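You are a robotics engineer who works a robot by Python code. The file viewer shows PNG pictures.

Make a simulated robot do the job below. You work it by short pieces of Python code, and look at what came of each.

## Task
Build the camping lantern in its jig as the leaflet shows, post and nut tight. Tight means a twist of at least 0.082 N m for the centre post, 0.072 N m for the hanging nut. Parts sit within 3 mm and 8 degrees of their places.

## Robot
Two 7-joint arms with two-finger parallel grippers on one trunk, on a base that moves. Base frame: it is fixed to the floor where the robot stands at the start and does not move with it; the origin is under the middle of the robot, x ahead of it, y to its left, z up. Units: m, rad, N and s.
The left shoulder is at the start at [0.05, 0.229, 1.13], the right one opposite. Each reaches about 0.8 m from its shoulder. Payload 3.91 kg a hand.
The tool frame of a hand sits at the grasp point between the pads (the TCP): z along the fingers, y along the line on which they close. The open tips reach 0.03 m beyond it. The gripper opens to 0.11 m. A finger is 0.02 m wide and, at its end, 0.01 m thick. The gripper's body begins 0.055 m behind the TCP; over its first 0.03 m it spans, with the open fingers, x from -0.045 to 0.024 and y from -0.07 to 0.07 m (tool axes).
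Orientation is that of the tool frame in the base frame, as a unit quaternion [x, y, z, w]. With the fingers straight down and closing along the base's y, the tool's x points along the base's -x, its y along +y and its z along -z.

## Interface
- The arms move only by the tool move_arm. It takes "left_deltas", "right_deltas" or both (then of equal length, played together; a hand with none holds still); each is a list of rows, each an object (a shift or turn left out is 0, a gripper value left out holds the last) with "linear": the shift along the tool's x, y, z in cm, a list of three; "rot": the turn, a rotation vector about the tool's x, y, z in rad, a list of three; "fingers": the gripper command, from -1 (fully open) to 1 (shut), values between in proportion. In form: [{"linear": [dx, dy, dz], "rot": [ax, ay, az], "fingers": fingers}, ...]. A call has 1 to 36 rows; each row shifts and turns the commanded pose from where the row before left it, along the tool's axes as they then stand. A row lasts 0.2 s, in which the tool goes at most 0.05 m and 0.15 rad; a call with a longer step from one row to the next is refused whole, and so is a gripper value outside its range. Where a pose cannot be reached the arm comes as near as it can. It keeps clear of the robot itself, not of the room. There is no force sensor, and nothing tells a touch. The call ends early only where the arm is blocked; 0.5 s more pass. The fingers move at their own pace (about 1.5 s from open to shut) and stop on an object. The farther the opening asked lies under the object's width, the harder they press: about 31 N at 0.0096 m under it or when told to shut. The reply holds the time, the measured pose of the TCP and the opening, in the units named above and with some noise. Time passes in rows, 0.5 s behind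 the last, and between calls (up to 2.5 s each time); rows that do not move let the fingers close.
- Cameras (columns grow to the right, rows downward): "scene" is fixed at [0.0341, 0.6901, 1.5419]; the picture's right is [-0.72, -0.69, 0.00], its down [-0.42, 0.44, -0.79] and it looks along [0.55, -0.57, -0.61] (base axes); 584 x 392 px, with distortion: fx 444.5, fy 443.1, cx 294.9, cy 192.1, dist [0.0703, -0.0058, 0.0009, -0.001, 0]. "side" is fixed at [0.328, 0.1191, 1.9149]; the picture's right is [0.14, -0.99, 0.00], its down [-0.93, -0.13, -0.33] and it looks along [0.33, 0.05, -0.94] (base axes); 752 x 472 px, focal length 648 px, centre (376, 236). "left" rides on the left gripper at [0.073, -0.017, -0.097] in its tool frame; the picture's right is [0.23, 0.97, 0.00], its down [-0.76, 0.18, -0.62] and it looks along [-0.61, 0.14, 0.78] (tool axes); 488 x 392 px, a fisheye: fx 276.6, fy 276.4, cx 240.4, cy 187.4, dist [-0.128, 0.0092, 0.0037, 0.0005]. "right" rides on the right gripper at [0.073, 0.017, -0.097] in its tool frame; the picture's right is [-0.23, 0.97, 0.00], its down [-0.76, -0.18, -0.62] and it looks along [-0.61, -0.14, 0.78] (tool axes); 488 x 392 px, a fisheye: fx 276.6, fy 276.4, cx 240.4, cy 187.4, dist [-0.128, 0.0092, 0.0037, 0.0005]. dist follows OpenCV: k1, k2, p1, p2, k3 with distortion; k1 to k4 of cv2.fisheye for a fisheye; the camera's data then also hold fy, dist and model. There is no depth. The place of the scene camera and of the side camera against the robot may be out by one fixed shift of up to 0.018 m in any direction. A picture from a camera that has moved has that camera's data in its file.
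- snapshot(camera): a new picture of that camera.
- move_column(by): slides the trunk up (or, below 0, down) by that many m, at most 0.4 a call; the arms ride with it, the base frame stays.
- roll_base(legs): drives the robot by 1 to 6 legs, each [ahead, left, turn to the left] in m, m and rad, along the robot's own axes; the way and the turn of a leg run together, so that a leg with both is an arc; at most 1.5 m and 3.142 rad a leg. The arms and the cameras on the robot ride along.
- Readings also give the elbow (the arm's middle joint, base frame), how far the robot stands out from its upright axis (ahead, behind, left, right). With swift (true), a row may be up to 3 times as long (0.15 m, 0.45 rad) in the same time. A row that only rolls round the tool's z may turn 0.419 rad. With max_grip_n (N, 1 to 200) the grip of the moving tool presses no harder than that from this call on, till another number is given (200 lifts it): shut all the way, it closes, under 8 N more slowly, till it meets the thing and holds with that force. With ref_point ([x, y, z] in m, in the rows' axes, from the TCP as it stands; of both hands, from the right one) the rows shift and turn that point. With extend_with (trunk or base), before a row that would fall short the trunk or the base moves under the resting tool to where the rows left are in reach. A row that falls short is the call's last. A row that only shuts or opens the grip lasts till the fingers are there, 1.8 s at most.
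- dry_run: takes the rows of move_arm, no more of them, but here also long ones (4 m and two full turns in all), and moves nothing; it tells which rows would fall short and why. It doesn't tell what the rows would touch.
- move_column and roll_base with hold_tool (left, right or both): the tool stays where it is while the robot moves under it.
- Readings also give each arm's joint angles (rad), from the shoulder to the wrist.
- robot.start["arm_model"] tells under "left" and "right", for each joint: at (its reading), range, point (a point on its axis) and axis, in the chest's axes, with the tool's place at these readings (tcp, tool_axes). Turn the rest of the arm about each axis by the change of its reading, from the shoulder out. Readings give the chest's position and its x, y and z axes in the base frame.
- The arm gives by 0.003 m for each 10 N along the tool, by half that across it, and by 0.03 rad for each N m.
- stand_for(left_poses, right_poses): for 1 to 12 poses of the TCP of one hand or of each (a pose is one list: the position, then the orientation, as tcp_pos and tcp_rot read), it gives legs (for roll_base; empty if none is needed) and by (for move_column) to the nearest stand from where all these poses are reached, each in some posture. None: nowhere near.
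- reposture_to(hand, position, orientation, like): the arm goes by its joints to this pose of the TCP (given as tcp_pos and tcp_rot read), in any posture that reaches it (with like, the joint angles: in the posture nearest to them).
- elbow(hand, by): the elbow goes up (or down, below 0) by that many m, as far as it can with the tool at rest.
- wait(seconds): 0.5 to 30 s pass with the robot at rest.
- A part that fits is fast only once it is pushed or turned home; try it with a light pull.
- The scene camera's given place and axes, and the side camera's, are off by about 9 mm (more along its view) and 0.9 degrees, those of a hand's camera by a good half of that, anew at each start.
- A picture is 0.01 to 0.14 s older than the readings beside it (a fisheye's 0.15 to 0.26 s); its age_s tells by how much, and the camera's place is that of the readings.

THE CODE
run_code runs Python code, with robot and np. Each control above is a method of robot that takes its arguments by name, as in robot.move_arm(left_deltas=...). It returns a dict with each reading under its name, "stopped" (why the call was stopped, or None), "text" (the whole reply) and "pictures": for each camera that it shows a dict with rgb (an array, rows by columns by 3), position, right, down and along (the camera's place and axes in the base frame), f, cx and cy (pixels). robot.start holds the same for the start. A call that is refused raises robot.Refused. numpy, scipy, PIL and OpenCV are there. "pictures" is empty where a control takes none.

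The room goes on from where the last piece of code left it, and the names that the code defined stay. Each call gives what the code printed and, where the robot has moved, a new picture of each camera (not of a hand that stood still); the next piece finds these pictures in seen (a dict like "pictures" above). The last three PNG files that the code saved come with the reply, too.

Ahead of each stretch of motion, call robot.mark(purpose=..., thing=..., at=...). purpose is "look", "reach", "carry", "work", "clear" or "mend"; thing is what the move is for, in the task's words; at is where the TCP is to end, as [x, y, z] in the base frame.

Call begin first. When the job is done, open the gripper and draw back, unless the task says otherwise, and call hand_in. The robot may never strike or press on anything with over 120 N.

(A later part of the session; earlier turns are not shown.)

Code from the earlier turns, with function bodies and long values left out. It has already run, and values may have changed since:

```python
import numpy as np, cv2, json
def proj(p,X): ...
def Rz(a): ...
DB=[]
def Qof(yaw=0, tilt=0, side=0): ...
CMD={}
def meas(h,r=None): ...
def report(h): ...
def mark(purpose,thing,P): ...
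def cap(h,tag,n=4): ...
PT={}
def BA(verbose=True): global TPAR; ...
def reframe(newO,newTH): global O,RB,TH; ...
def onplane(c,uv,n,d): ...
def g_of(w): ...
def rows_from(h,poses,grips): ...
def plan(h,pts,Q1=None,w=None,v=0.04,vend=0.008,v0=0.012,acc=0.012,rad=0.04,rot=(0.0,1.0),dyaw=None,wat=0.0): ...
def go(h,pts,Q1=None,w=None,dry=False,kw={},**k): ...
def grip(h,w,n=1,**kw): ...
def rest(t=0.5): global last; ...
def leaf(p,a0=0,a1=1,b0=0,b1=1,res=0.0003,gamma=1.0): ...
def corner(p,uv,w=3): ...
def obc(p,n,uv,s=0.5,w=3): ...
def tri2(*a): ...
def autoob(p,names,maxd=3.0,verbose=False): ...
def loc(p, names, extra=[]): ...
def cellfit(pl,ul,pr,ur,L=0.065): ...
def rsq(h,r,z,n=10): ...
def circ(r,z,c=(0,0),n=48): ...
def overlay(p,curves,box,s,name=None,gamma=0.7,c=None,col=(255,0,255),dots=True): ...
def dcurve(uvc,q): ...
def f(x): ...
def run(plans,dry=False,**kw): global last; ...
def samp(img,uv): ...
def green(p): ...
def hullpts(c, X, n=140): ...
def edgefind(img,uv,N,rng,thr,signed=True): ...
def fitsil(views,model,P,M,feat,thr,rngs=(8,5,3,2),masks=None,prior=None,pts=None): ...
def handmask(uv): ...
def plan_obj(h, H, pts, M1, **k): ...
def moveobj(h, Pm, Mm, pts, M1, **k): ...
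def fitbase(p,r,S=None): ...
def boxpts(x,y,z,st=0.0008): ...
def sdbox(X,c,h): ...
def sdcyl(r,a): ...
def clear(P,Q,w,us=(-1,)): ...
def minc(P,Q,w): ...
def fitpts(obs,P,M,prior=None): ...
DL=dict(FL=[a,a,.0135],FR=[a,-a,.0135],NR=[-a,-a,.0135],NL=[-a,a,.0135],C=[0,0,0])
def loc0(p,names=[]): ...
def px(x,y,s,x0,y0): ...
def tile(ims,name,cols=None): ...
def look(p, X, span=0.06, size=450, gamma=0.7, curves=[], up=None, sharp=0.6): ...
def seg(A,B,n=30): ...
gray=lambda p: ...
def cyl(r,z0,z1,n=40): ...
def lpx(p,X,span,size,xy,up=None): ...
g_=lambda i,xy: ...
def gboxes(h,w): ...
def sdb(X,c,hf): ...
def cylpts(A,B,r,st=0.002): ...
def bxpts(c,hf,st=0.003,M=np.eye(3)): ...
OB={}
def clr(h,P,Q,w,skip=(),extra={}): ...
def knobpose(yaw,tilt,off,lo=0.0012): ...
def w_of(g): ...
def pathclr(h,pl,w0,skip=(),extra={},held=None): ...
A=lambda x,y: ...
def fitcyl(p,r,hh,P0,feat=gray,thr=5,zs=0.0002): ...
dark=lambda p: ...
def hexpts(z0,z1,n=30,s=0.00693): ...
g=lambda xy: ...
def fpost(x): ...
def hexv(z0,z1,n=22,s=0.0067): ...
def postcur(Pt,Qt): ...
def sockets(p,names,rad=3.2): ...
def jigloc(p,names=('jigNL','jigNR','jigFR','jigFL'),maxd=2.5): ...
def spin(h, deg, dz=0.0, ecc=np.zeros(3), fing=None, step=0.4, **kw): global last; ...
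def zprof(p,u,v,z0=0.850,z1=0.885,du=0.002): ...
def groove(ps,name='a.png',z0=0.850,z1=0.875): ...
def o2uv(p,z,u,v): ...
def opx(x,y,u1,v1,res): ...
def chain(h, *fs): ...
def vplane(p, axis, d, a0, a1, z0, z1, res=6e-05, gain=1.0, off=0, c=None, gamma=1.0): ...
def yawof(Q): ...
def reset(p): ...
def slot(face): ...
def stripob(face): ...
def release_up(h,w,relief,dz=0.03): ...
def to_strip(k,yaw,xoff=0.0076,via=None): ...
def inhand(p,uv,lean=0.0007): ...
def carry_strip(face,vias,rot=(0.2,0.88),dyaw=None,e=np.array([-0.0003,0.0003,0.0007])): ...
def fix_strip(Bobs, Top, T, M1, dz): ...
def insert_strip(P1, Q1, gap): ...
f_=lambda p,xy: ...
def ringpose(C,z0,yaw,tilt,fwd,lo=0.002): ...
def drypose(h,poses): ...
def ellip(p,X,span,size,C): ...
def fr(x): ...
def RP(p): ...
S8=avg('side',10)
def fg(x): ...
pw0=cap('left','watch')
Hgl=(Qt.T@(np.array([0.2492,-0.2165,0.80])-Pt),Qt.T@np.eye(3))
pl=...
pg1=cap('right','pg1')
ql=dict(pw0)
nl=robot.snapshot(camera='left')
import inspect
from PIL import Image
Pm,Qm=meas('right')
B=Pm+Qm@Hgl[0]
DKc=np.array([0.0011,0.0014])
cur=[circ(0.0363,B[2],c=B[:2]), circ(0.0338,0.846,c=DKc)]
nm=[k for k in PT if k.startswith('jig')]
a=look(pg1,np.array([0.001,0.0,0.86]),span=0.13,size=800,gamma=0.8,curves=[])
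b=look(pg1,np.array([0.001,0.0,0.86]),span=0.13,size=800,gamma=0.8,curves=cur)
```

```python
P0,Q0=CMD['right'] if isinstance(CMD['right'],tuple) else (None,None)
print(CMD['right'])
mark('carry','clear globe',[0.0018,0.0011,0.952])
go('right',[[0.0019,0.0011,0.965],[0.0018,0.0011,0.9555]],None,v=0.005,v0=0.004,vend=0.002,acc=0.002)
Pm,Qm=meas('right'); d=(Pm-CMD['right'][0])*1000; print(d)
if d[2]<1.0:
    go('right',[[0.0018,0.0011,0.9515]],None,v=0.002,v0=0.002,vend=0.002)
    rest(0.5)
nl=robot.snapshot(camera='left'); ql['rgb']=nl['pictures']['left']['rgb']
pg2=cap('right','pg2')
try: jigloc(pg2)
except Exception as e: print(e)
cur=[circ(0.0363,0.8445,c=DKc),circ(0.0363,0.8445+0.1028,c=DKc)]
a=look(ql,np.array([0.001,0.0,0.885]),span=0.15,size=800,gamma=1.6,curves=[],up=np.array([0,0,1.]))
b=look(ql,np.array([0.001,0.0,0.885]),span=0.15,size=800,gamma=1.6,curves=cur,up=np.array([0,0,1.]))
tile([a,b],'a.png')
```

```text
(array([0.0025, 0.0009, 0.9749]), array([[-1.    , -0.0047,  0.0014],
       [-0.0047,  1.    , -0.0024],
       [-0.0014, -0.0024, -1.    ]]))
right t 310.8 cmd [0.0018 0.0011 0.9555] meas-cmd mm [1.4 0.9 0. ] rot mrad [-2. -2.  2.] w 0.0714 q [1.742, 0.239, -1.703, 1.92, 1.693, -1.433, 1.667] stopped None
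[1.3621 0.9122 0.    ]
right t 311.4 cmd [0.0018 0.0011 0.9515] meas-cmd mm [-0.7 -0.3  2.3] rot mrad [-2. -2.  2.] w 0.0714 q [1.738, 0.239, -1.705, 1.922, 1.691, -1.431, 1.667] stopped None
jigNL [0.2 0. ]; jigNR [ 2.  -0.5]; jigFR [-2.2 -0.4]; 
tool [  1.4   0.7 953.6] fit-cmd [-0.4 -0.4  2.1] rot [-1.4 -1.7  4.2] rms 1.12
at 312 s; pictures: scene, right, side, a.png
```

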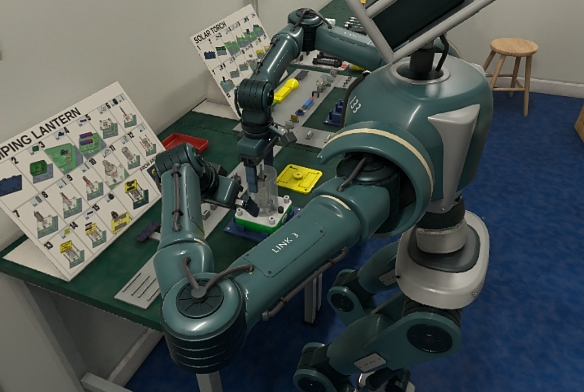

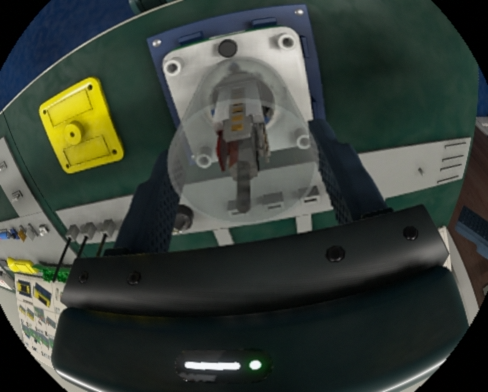

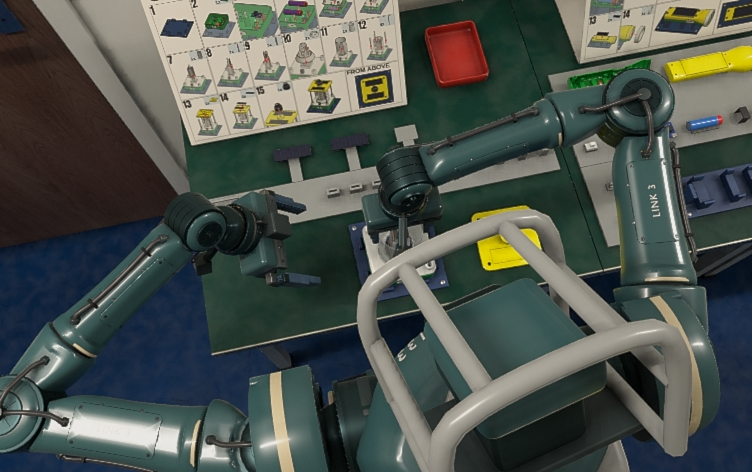

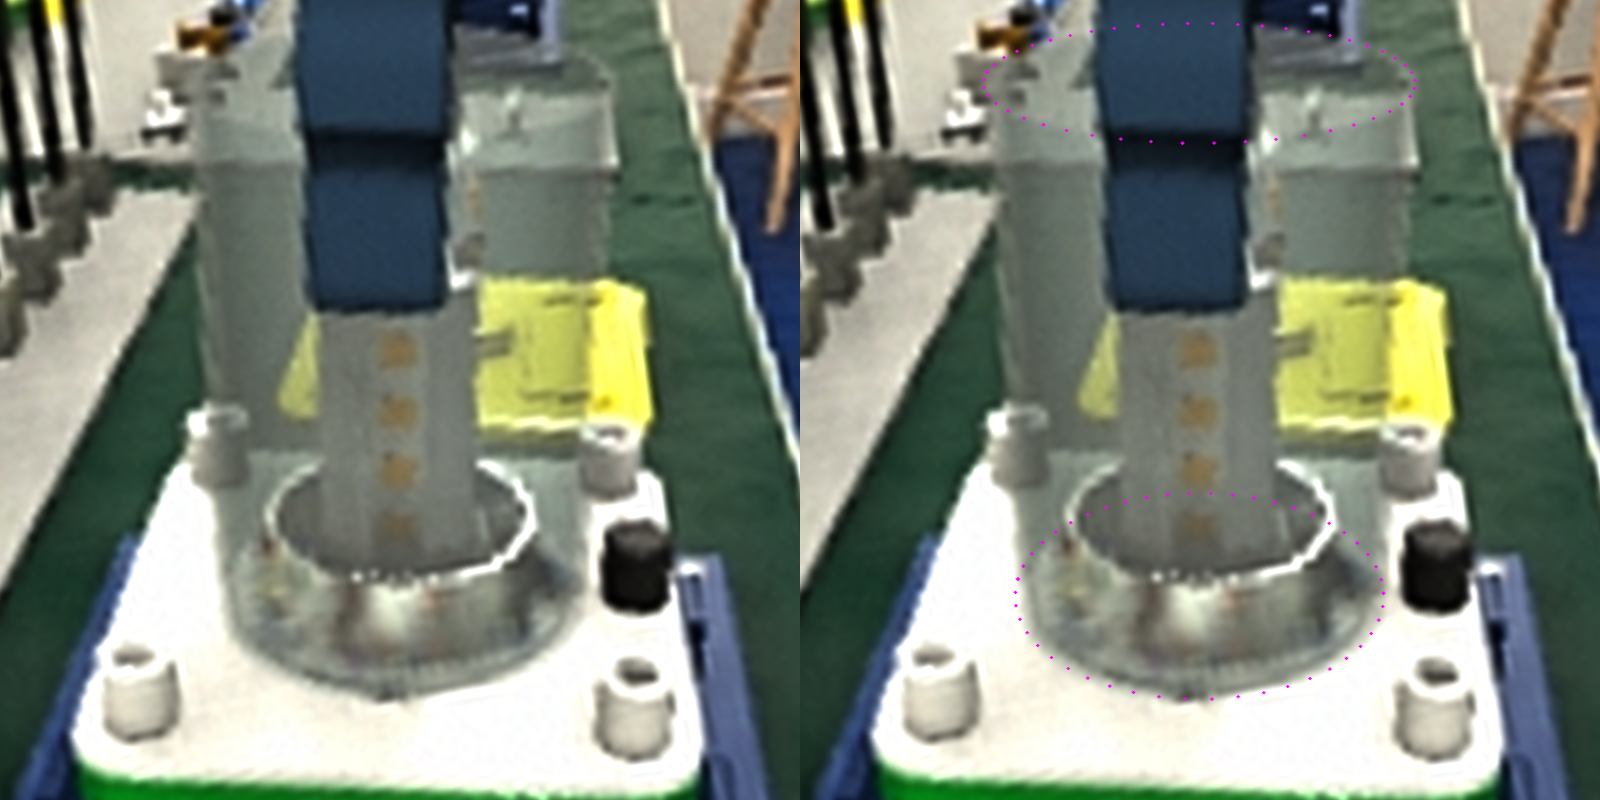

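```python
import dis
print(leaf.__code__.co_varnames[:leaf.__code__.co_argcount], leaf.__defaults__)
im=leaf(S8) if 'S8' in globals() and isinstance(S8,dict) else leaf(DB[3])
print(type(im), getattr(im,'size',None), getattr(im,'shape',None))
```

```text
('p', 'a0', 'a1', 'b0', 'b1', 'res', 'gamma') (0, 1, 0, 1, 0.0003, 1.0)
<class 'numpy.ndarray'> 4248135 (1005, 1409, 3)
at 312 s; pictures: none, as the robot has not moved
```

```python
Image.fromarray(im.astype(np.uint8)).save('a.png')
best=[]
for i in [121,140,151,159,169,177,178,180,192]:
    pass
ims=[leaf(DB[i],0,1,0,1,0.0006) for i in [177,180,192,191]]
tile([Image.fromarray(x.astype(np.uint8)) for x in ims],'b.png',2)
```

```text
Traceback (most recent call last):
  File "code185", line 6, in <module>
    tile([Image.fromarray(x.astype(np.uint8)) for x in ims],'b.png',2)
    ~~~~^^^^^^^^^^^^^^^^^^^^^^^^^^^^^^^^^^^^^^^^^^^^^^^^^^^^^^^^^^^^^^
  File "code76", line 2, in tile
    cols=cols or len(ims); H=max(i.shape[0] for i in ims); W=max(i.shape[1] for i in ims); rows=(len(ims)+cols-1)//cols
                             ~~~^^^^^^^^^^^^^^^^^^^^^^^^^
  File "code76", line 2, in <genexpr>
    cols=cols or len(ims); H=max(i.shape[0] for i in ims); W=max(i.shape[1] for i in ims); rows=(len(ims)+cols-1)//cols
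                                 ^^^^^^^
AttributeError: 'Image' object has no attribute 'shape'. Did you mean: 'save'?
at 312 s; pictures: a.png
```

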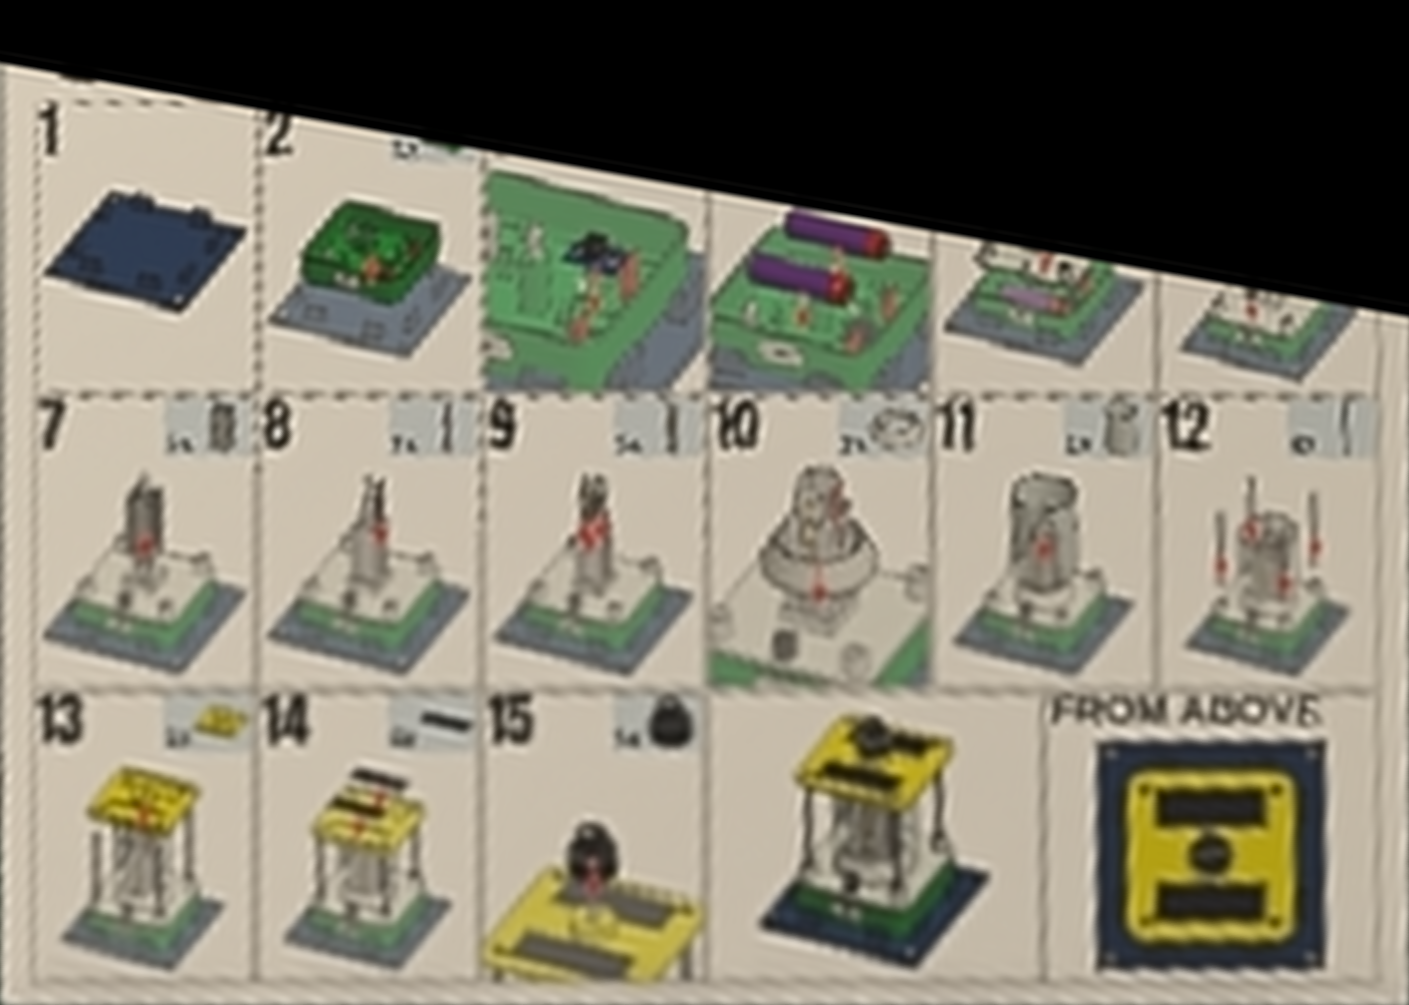

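```python
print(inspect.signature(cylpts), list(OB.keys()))
th=np.linspace(0,2*np.pi,120,endpoint=False)
OB['globe']=np.array([[DKc[0]+0.0363*np.cos(t),DKc[1]+0.0363*np.sin(t),z] for t in th for z in np.linspace(0.8445,0.9473,36)])
SK={k:DKc+ (Rz(np.radians(-1))@np.array([DL[k][0],DL[k][1],0]))[:2] for k in ['FL','FR','NL','NR']}
print(SK)
Q0=Qof(0,0)
for k,s in SK.items():
    for d in (0.015,0.020,0.025):
        print(k,d,[clr('right',np.array([s[0],s[1],0.955-d+0.03]),Q0,w) for w in (0.005,0.014,0.02)])
R1=PT['rod1']
sv=CMD['right']
pl=chain('right',lambda: release_up('right',0.086,0.002,0.012), lambda: plan('right',[[0.0018,0.0,1.025],[0.10,-0.13,1.02],[R1[0],R1[1],0.985],[R1[0],R1[1],0.962]],Q0,w=0.02,wat=0.3,v=0.045))
print(len(pl[0])); 
for (P,Q),g in zip(*pl): print(np.round(P,4),None if g is None else round(w_of(g),4))
print(pathclr('right',pl,0.0714))
print(run({'right':pl},dry=True))
```

```text
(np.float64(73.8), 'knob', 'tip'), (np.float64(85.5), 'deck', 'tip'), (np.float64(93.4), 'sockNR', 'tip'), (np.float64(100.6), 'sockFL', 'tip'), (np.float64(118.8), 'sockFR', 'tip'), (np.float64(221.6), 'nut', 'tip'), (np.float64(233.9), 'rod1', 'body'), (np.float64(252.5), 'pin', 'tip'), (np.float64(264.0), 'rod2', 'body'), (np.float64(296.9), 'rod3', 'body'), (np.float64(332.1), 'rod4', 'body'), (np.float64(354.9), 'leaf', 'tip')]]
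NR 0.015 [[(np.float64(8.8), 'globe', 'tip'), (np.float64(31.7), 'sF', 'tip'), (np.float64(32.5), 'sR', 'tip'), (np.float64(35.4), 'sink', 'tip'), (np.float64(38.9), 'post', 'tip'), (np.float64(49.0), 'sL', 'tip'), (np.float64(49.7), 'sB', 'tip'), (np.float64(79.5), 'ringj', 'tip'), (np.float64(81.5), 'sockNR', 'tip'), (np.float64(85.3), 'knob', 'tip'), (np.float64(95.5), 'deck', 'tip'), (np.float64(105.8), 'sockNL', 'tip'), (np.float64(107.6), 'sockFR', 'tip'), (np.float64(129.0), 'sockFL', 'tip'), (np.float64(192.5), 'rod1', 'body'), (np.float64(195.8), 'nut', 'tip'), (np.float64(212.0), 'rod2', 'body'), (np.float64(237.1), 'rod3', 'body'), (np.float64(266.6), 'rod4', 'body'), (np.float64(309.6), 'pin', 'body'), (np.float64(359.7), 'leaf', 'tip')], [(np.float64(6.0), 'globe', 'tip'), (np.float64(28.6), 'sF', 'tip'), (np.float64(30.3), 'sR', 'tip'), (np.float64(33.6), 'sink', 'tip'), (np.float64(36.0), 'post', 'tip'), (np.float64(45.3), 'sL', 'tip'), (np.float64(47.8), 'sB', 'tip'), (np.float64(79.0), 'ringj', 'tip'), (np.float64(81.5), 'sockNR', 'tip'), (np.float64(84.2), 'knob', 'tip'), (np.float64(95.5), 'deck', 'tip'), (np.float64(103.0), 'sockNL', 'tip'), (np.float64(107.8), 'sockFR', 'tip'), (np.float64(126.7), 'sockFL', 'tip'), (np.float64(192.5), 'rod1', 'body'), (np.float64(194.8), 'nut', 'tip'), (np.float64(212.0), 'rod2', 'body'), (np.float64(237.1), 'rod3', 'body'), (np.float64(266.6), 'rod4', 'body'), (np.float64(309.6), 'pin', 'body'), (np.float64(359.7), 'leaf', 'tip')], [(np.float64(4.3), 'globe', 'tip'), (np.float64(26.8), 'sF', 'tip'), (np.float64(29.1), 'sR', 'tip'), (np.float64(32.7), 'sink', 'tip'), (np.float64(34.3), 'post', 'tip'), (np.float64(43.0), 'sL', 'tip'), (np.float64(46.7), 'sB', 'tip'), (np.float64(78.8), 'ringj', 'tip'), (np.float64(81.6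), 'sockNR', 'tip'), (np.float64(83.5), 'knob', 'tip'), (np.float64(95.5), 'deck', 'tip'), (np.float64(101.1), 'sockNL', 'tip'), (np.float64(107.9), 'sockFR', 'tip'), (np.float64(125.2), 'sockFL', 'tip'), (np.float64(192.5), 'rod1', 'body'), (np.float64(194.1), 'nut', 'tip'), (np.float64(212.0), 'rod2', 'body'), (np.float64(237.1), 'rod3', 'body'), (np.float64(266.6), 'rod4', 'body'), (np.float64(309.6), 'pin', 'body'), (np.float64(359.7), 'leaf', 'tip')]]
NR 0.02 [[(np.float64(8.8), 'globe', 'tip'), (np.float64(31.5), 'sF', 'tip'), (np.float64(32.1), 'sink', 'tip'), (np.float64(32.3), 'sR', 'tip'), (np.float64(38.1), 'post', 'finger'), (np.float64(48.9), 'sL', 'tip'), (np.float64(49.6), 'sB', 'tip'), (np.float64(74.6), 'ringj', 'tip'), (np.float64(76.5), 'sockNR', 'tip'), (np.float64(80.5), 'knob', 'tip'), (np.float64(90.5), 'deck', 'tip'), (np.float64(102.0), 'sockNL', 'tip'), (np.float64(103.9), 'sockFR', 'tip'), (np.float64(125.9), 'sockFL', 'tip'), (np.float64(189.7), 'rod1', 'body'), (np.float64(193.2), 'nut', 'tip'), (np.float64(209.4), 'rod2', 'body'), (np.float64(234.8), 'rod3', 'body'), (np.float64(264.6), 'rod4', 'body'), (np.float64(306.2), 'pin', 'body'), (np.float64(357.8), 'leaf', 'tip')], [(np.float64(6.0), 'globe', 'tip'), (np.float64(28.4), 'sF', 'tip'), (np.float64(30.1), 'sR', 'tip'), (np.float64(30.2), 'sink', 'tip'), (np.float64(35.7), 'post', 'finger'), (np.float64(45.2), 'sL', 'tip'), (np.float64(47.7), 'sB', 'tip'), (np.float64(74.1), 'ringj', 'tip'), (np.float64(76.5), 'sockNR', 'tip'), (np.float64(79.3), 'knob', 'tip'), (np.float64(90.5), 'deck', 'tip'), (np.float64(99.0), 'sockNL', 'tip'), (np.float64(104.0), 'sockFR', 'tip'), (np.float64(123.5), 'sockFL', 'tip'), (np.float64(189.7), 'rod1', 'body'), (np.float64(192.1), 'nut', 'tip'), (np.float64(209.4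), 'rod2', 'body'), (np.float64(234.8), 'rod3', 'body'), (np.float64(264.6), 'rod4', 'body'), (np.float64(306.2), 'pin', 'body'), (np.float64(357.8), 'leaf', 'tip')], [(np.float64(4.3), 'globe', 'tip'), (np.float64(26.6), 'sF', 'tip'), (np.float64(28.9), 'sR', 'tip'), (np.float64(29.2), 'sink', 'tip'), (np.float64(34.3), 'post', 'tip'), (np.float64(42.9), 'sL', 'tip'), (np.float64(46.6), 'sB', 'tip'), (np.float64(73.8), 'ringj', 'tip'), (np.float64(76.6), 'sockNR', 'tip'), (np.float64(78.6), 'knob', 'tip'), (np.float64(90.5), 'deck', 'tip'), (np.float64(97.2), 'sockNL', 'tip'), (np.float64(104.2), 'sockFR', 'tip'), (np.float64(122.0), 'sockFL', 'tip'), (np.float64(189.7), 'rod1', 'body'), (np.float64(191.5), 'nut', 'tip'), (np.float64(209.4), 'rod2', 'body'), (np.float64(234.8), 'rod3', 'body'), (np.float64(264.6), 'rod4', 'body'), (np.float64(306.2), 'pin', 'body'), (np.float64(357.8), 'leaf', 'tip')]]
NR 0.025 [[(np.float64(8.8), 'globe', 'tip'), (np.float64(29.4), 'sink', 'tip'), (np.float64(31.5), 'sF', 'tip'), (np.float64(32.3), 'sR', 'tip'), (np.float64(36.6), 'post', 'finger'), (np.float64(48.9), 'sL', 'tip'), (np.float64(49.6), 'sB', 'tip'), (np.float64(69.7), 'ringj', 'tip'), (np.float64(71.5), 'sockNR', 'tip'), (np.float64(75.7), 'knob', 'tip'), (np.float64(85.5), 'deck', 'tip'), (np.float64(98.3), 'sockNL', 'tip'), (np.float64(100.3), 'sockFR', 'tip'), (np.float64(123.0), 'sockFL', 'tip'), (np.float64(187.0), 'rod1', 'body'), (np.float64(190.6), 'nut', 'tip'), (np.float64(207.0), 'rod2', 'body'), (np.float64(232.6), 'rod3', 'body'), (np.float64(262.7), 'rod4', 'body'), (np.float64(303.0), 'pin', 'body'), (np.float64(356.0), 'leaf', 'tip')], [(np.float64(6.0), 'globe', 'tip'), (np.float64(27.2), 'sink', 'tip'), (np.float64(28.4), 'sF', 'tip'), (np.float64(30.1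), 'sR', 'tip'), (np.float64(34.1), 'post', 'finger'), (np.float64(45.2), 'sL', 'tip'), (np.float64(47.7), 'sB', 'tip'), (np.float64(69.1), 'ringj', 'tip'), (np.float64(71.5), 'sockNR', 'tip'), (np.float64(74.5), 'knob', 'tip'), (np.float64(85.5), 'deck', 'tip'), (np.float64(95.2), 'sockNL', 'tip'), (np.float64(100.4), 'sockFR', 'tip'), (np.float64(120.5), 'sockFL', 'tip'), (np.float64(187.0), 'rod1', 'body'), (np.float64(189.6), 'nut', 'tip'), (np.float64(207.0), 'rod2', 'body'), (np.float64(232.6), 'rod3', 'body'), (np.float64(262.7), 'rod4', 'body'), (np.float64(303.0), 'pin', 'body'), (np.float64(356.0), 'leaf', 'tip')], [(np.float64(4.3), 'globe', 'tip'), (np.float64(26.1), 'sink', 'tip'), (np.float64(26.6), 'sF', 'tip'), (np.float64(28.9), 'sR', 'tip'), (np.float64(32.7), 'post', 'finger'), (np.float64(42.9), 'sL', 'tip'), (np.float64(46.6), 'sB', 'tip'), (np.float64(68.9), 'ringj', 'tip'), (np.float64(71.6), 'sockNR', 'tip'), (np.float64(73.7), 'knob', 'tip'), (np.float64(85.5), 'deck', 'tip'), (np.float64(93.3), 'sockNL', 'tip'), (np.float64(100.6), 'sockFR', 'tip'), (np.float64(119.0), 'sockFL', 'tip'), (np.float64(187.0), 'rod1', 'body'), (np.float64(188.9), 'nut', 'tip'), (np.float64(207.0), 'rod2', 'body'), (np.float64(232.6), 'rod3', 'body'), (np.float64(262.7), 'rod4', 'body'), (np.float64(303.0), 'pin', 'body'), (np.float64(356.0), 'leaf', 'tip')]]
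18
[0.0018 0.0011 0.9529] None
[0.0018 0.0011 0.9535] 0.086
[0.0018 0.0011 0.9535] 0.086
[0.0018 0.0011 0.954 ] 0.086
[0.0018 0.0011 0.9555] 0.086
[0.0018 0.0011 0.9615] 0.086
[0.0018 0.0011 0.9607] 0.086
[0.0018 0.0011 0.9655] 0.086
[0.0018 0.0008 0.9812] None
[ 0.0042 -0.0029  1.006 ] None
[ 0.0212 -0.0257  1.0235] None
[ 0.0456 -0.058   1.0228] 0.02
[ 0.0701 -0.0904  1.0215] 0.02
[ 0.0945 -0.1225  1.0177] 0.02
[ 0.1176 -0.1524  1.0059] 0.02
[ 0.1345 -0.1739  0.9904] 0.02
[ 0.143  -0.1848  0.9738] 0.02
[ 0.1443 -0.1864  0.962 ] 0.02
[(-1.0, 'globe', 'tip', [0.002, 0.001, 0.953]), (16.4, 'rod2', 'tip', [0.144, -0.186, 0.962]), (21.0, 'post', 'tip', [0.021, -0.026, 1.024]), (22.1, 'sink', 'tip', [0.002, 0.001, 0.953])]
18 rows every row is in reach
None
at 312 s; pictures: scene, side
```

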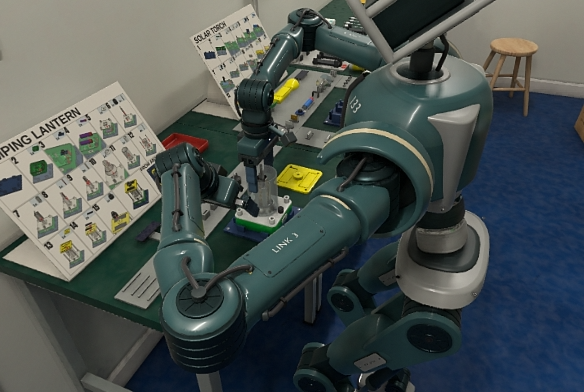

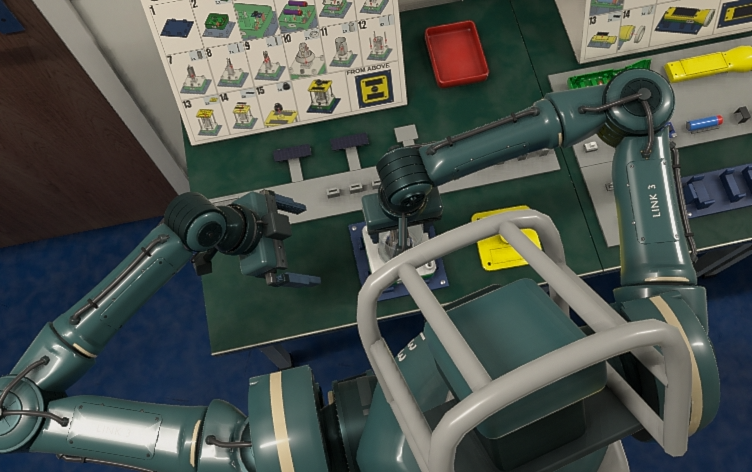

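```python
mark('work','clear globe',[0.0018,0.0011,0.9495])
go('right',[[0.0018,0.0011,0.9495]],None,v=0.002,v0=0.002,vend=0.002)
pg3=cap('right','globe pressed')
jigloc(pg3)
nl=robot.snapshot(camera='left'); ql['rgb']=nl['pictures']['left']['rgb']
cur=[circ(0.0363,0.8445,c=DKc),circ(0.0363,0.8445+0.1028,c=DKc)]
a=look(ql,np.array([0.001,0.0,0.885]),span=0.15,size=800,gamma=1.6,curves=[],up=np.array([0,0,1.]))
b=look(ql,np.array([0.001,0.0,0.885]),span=0.15,size=800,gamma=1.6,curves=cur,up=np.array([0,0,1.]))
tile([a,b],'a.png')
```

```text
right t 312.3 cmd [0.0018 0.0011 0.9495] meas-cmd mm [-0.6 -0.3  4.2] rot mrad [ 0. -0.  2.] w 0.0714 q [1.738, 0.241, -1.703, 1.922, 1.691, -1.431, 1.665] stopped None
jigNL [ 0.2 -0.2]; jigNR [ 1.2 -0.5]; jigFR [1.7 1.9]; 
tool [  1.   -0.3 954.2] fit-cmd [-0.8 -1.4  4.7] rot [-1.1  0.2 -0.2] rms 0.9
at 312 s; pictures: scene, side, a.png
```

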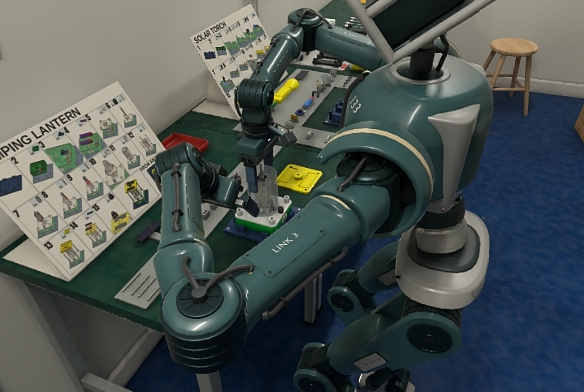

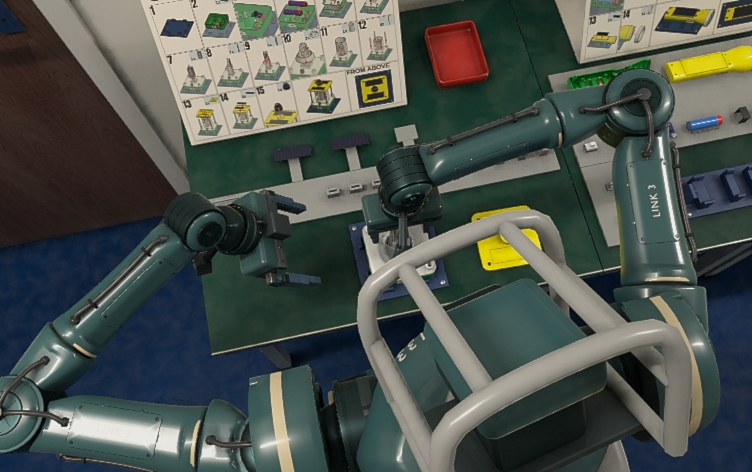

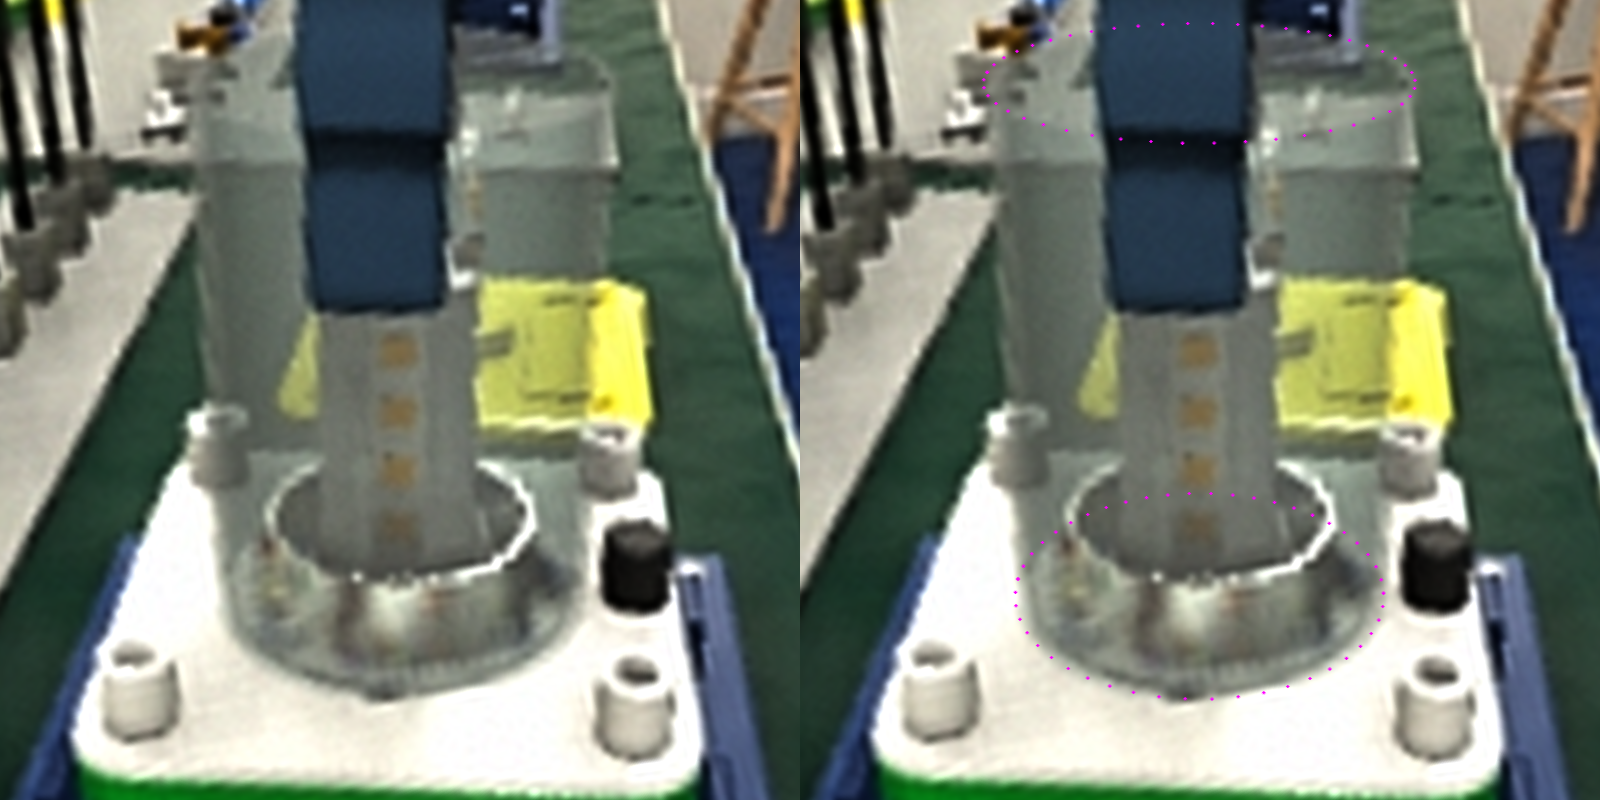

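```python
def rel(h,w,relief=0.003,n=2):
    P,Q=CMD[h]; P1=P+np.array([0,0,relief])
    return ([(P1,Q)]*(n+1),[None]+[g_of(w)]*n)
pl=chain('right',lambda: rel('right',0.086,0.0035,2), lambda: plan('right',[[0.0018,0.0005,1.025],[0.10,-0.13,1.02],[R1[0],R1[1],0.985],[R1[0],R1[1],0.958]],Q0,w=0.02,wat=0.3,v=0.045,v0=0.006))
for (P,Q),g in zip(*pl): print(np.round(P,4),None if g is None else round(w_of(g),4))
print(pathclr('right',pl,0.0714))
k=7
mark('clear','clear globe',pl[0][k-1][0])
```

```text
[0.0018 0.0011 0.953 ] None
[0.0018 0.0011 0.953 ] 0.086
[0.0018 0.0011 0.953 ] 0.086
[0.0018 0.001  0.9646] None
[0.0019 0.0007 0.9876] None
[ 0.0102 -0.0105  1.0177] None
[ 0.0355 -0.0443  1.0233] 0.02
[ 0.0619 -0.0794  1.0219] 0.02
[ 0.0884 -0.1144  1.0195] 0.02
[ 0.1141 -0.148   1.0083] 0.02
[ 0.1338 -0.1731  0.9908] 0.02
[ 0.1431 -0.1849  0.9713] 0.02
[ 0.1443 -0.1864  0.958 ] 0.02
[(-1.1, 'globe', 'tip', [0.002, 0.001, 0.965]), (12.4, 'rod2', 'tip', [0.144, -0.186, 0.958]), (22.2, 'sL', 'tip', [0.002, 0.001, 0.965]), (22.2, 'sink', 'tip', [0.002, 0.001, 0.953])]
at 312 s; pictures: none, as the robot has not moved
```

```python
pl=chain('right',lambda: rel('right',0.086,0.0035,2), lambda: plan('right',[[0.0018,0.0005,1.016]],Q0,v=0.03,v0=0.006,vend=0.015))
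mark('clear','clear globe',pl[0][-1][0])
run({'right':pl},max_grip_n=200)
mark('reach','rod',[R1[0],R1[1],0.9256])
go('right',[[0.03,-0.04,1.022],[0.10,-0.13,1.015],[R1[0],R1[1],0.98],[R1[0],R1[1],0.958]],Q0,w=0.02,wat=0.1,v=0.045)
rest(0.5)
pr1=cap('right','above rod 1')
nl=robot.snapshot(camera='left'); ql['rgb']=nl['pictures']['left']['rgb']
a=look(ql,np.array([0.001,0.0,0.9]),span=0.17,size=800,gamma=1.4,curves=[],up=np.array([0,0,1.]))
b=look(pr1,np.array([R1[0],R1[1]-0.04,0.87]),span=0.2,size=800,gamma=0.8,curves=[np.array([PT['rod%d'%i],PT['rod%d'%i]*[1,1,0]+[0,0,0.825]]) for i in (1,2,3,4)])
tile([a,b],'a.png')
```

```text
right t 314.4 cmd [0.0018 0.0005 1.016 ] meas-cmd mm [-1.4  1.6 -1.6] rot mrad [-2. -2.  7.] w 0.0863 q [1.84, 0.248, -1.607, 1.904, 1.826, -1.517, 1.648] stopped None
right t 316.7 cmd [ 0.1443 -0.1864  0.958 ] meas-cmd mm [0.4 3.  1.1] rot mrad [0. 0. 5.] w 0.02 q [1.714, 0.686, -1.707, 1.665, 1.677, -1.515, 0.972] stopped None
at 317 s; pictures: scene, right, side, a.png
```

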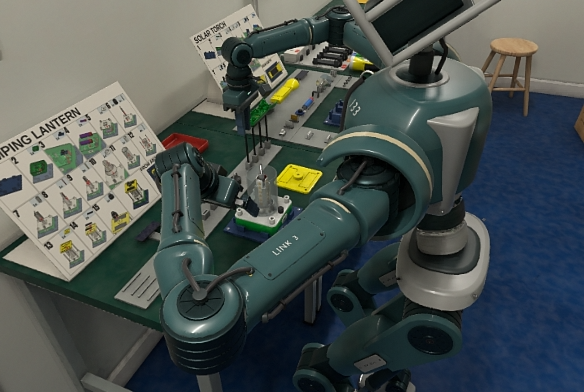

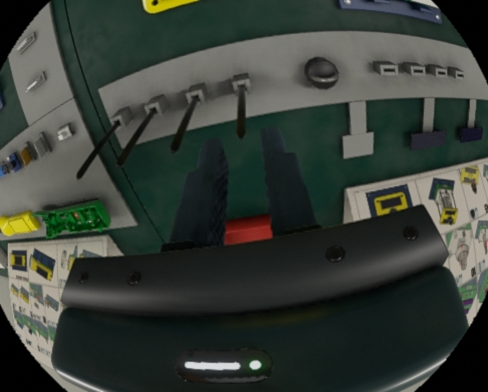

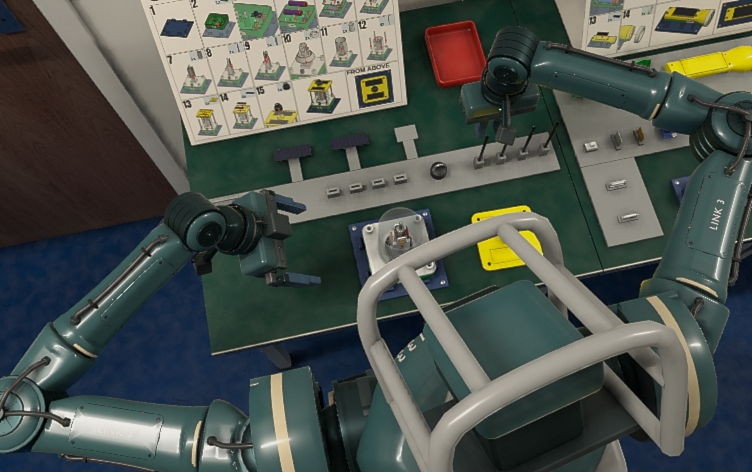

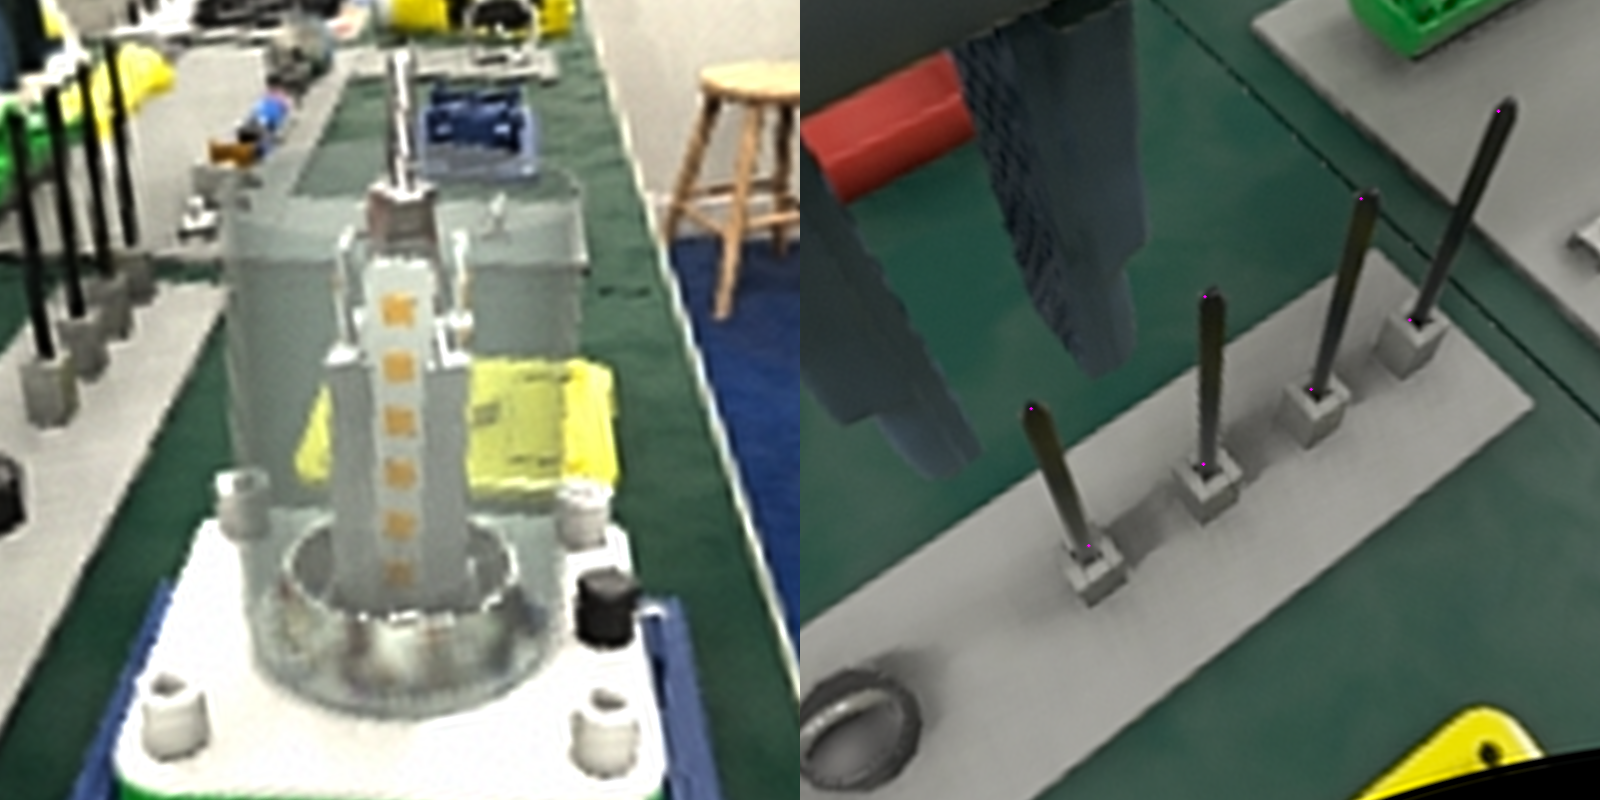

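```python
report('right')
print([k for k in PT])
try: print(loc(pr1,['matFR','matNR','padFL','padFR','padNL','padNR','t1L','t1R','p2NR','p2NL']))
except Exception as e: print('err',e)
def rodline(p,A,B,t0=0.0,t1=1.0,n=25,hw=7,dark_=True,ret=False):
    """centre of a dark rod near the projected segment A-B; returns pixel centres, widths"""
    g=p['rgb'].astype(float).mean(2)
    from scipy.ndimage import map_coordinates
    out=[]
    for t in np.linspace(t0,t1,n):
        X=A+(B-A)*t; uv=np.ravel(proj(p,X)); uv2=np.ravel(proj(p,X+(B-A)*0.01)); d=(uv2-uv); d/=np.linalg.norm(d); nn=np.array([-d[1],d[0]])
        s=np.arange(-hw,hw+0.01,0.1); pr=np.zeros(len(s))
        for k in (-1,0,1):
            q=uv[None]+s[:,None]*nn+k*d; pr+=map_coordinates(g,[q[:,1],q[:,0]],order=3,mode='nearest')/3
        out.append((t,uv,nn,s,pr))
    return out
a=look(pr1,np.array([R1[0],R1[1],0.87]),span=0.09,size=800,gamma=0.6,curves=[seg(R1,R1*[1,1,0]+[0,0,0.825])])
b=look(ql,np.array([R1[0],R1[1],0.88]),span=0.16,size=800,gamma=0.8,curves=[seg(R1,R1*[1,1,0]+[0,0,0.825])],up=np.array([0,0,1.]))
tile([a,b],'a.png')
```

```text
right t 317.2 cmd [ 0.1443 -0.1864  0.958 ] meas-cmd mm [0.4 3.1 1.5] rot mrad [ 2. -0.  5.] w 0.02 q [1.714, 0.686, -1.707, 1.667, 1.676, -1.515, 0.974] stopped None
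['deckC', 'deckFL', 'deckFR', 'deckNL', 'deckNR', 'jigFL', 'jigFR', 'jigNL', 'jigNR', 'leafBL', 'leafBR', 'led1', 'led2', 'led3', 'led4', 'matFL', 'matNL', 'matNR', 'plusF', 'plusN', 'rod1', 'rod2', 'rod3', 'rod4', 'topC', 'topFL', 'topFR', 'topNL', 'topNR', 'stud', 'matFR', 'p1FL', 'p1FR', 'p1NL', 'p1NR', 'p2FL', 'p2FR', 'p2NL', 'p2NR', 'padFL', 'padFR', 'padNL', 'padNR', 't1L', 't1R', 't2L', 't2R', 'plusN2', 'stud2', 'plusF2', 'cFL', 'cNL', 'sNR', 'sNL', 'pin', 'sFR', 'sFL']
matFR [ 1.2 -0.8]; matNR [ 0.1 -1.5]; padFL [1.2 0.6]; padFR [1.7 0.4]; padNL [1.3 0.6]; padNR [1.8 0.4]; t1L [ 0.4 -0.2]; t1R [ 0.5 -0.2]; p2NR [-1.2 -0.1]; p2NL [-0.5  0.2]; 
tool [ 144.7 -186.   958.9] fit-cmd [0.4 0.4 0.9] rot [ 0.3 -0.2  6.6] rms 0.71
(array([ 0.1447, -0.186 ,  0.9589]), array([[-1.    , -0.0066,  0.0002],
       [-0.0066,  1.    ,  0.0003],
       [-0.0002,  0.0003, -1.    ]]))
at 317 s; pictures: a.png
```

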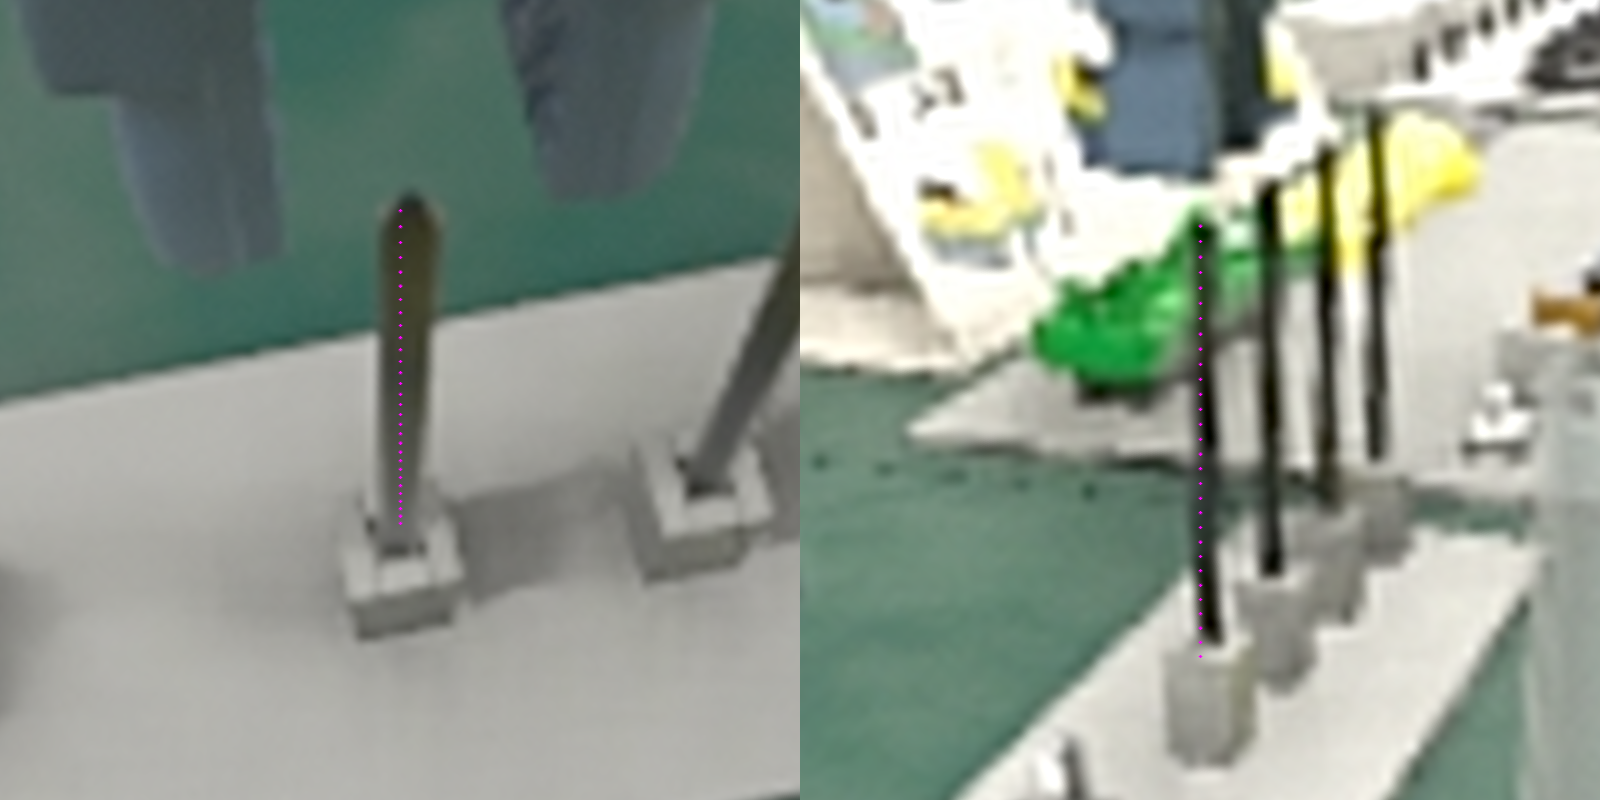

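```python
go('right',[[0.1437,-0.1876,0.9255]],Q0,v=0.015,vend=0.005)
grip('right',0)
report('right')
pr2=cap('right','rod 1 gripped')
Tp=loc(pr2,['matFR','matNR','padFL','padFR','padNL','padNR','t1L','t1R'])
nl=robot.snapshot(camera='left'); ql['rgb']=nl['pictures']['left']['rgb']
a=look(pr2,np.array([R1[0],R1[1],0.87]),span=0.09,size=800,gamma=0.6,curves=[seg(R1,R1*[1,1,0]+[0,0,0.825])])
b=look(ql,np.array([R1[0],R1[1],0.88]),span=0.16,size=800,gamma=0.8,curves=[seg(R1,R1*[1,1,0]+[0,0,0.825])],up=np.array([0,0,1.]))
tile([a,b],'a.png')
```

```text
right t 318.1 cmd [ 0.1437 -0.1876  0.9255] meas-cmd mm [1.5 2.4 0.6] rot mrad [ 2. -0.  5.] w 0.02 q [1.655, 0.688, -1.726, 1.669, 1.625, -1.461, 0.977] stopped None
right t 318.9 cmd [ 0.1437 -0.1876  0.9255] meas-cmd mm [1.5 3.4 0.4] rot mrad [ 4. -1.  7.] w 0.0047 q [1.653, 0.688, -1.724, 1.669, 1.627, -1.457, 0.976] stopped None
right t 318.9 cmd [ 0.1437 -0.1876  0.9255] meas-cmd mm [1.5 3.4 0.4] rot mrad [ 4. -1.  7.] w 0.0047 q [1.653, 0.688, -1.724, 1.669, 1.627, -1.457, 0.976] stopped None
matFR [-0.5  0.1]; matNR [-0.9 -0.5]; padFL [1.2 0.9]; padFR [1.1 0.8]; padNL [1.  1.1]; padNR [1.9 0.5]; t1L [ 0.2 -0.1]; t1R [-0. -0.]; 
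tool [ 145.  -186.4  925.1] fit-cmd [ 1.3  1.2 -0.4] rot [ 3.4 -0.3  6.3] rms 0.56
at 319 s; pictures: scene, right, side, a.png
```

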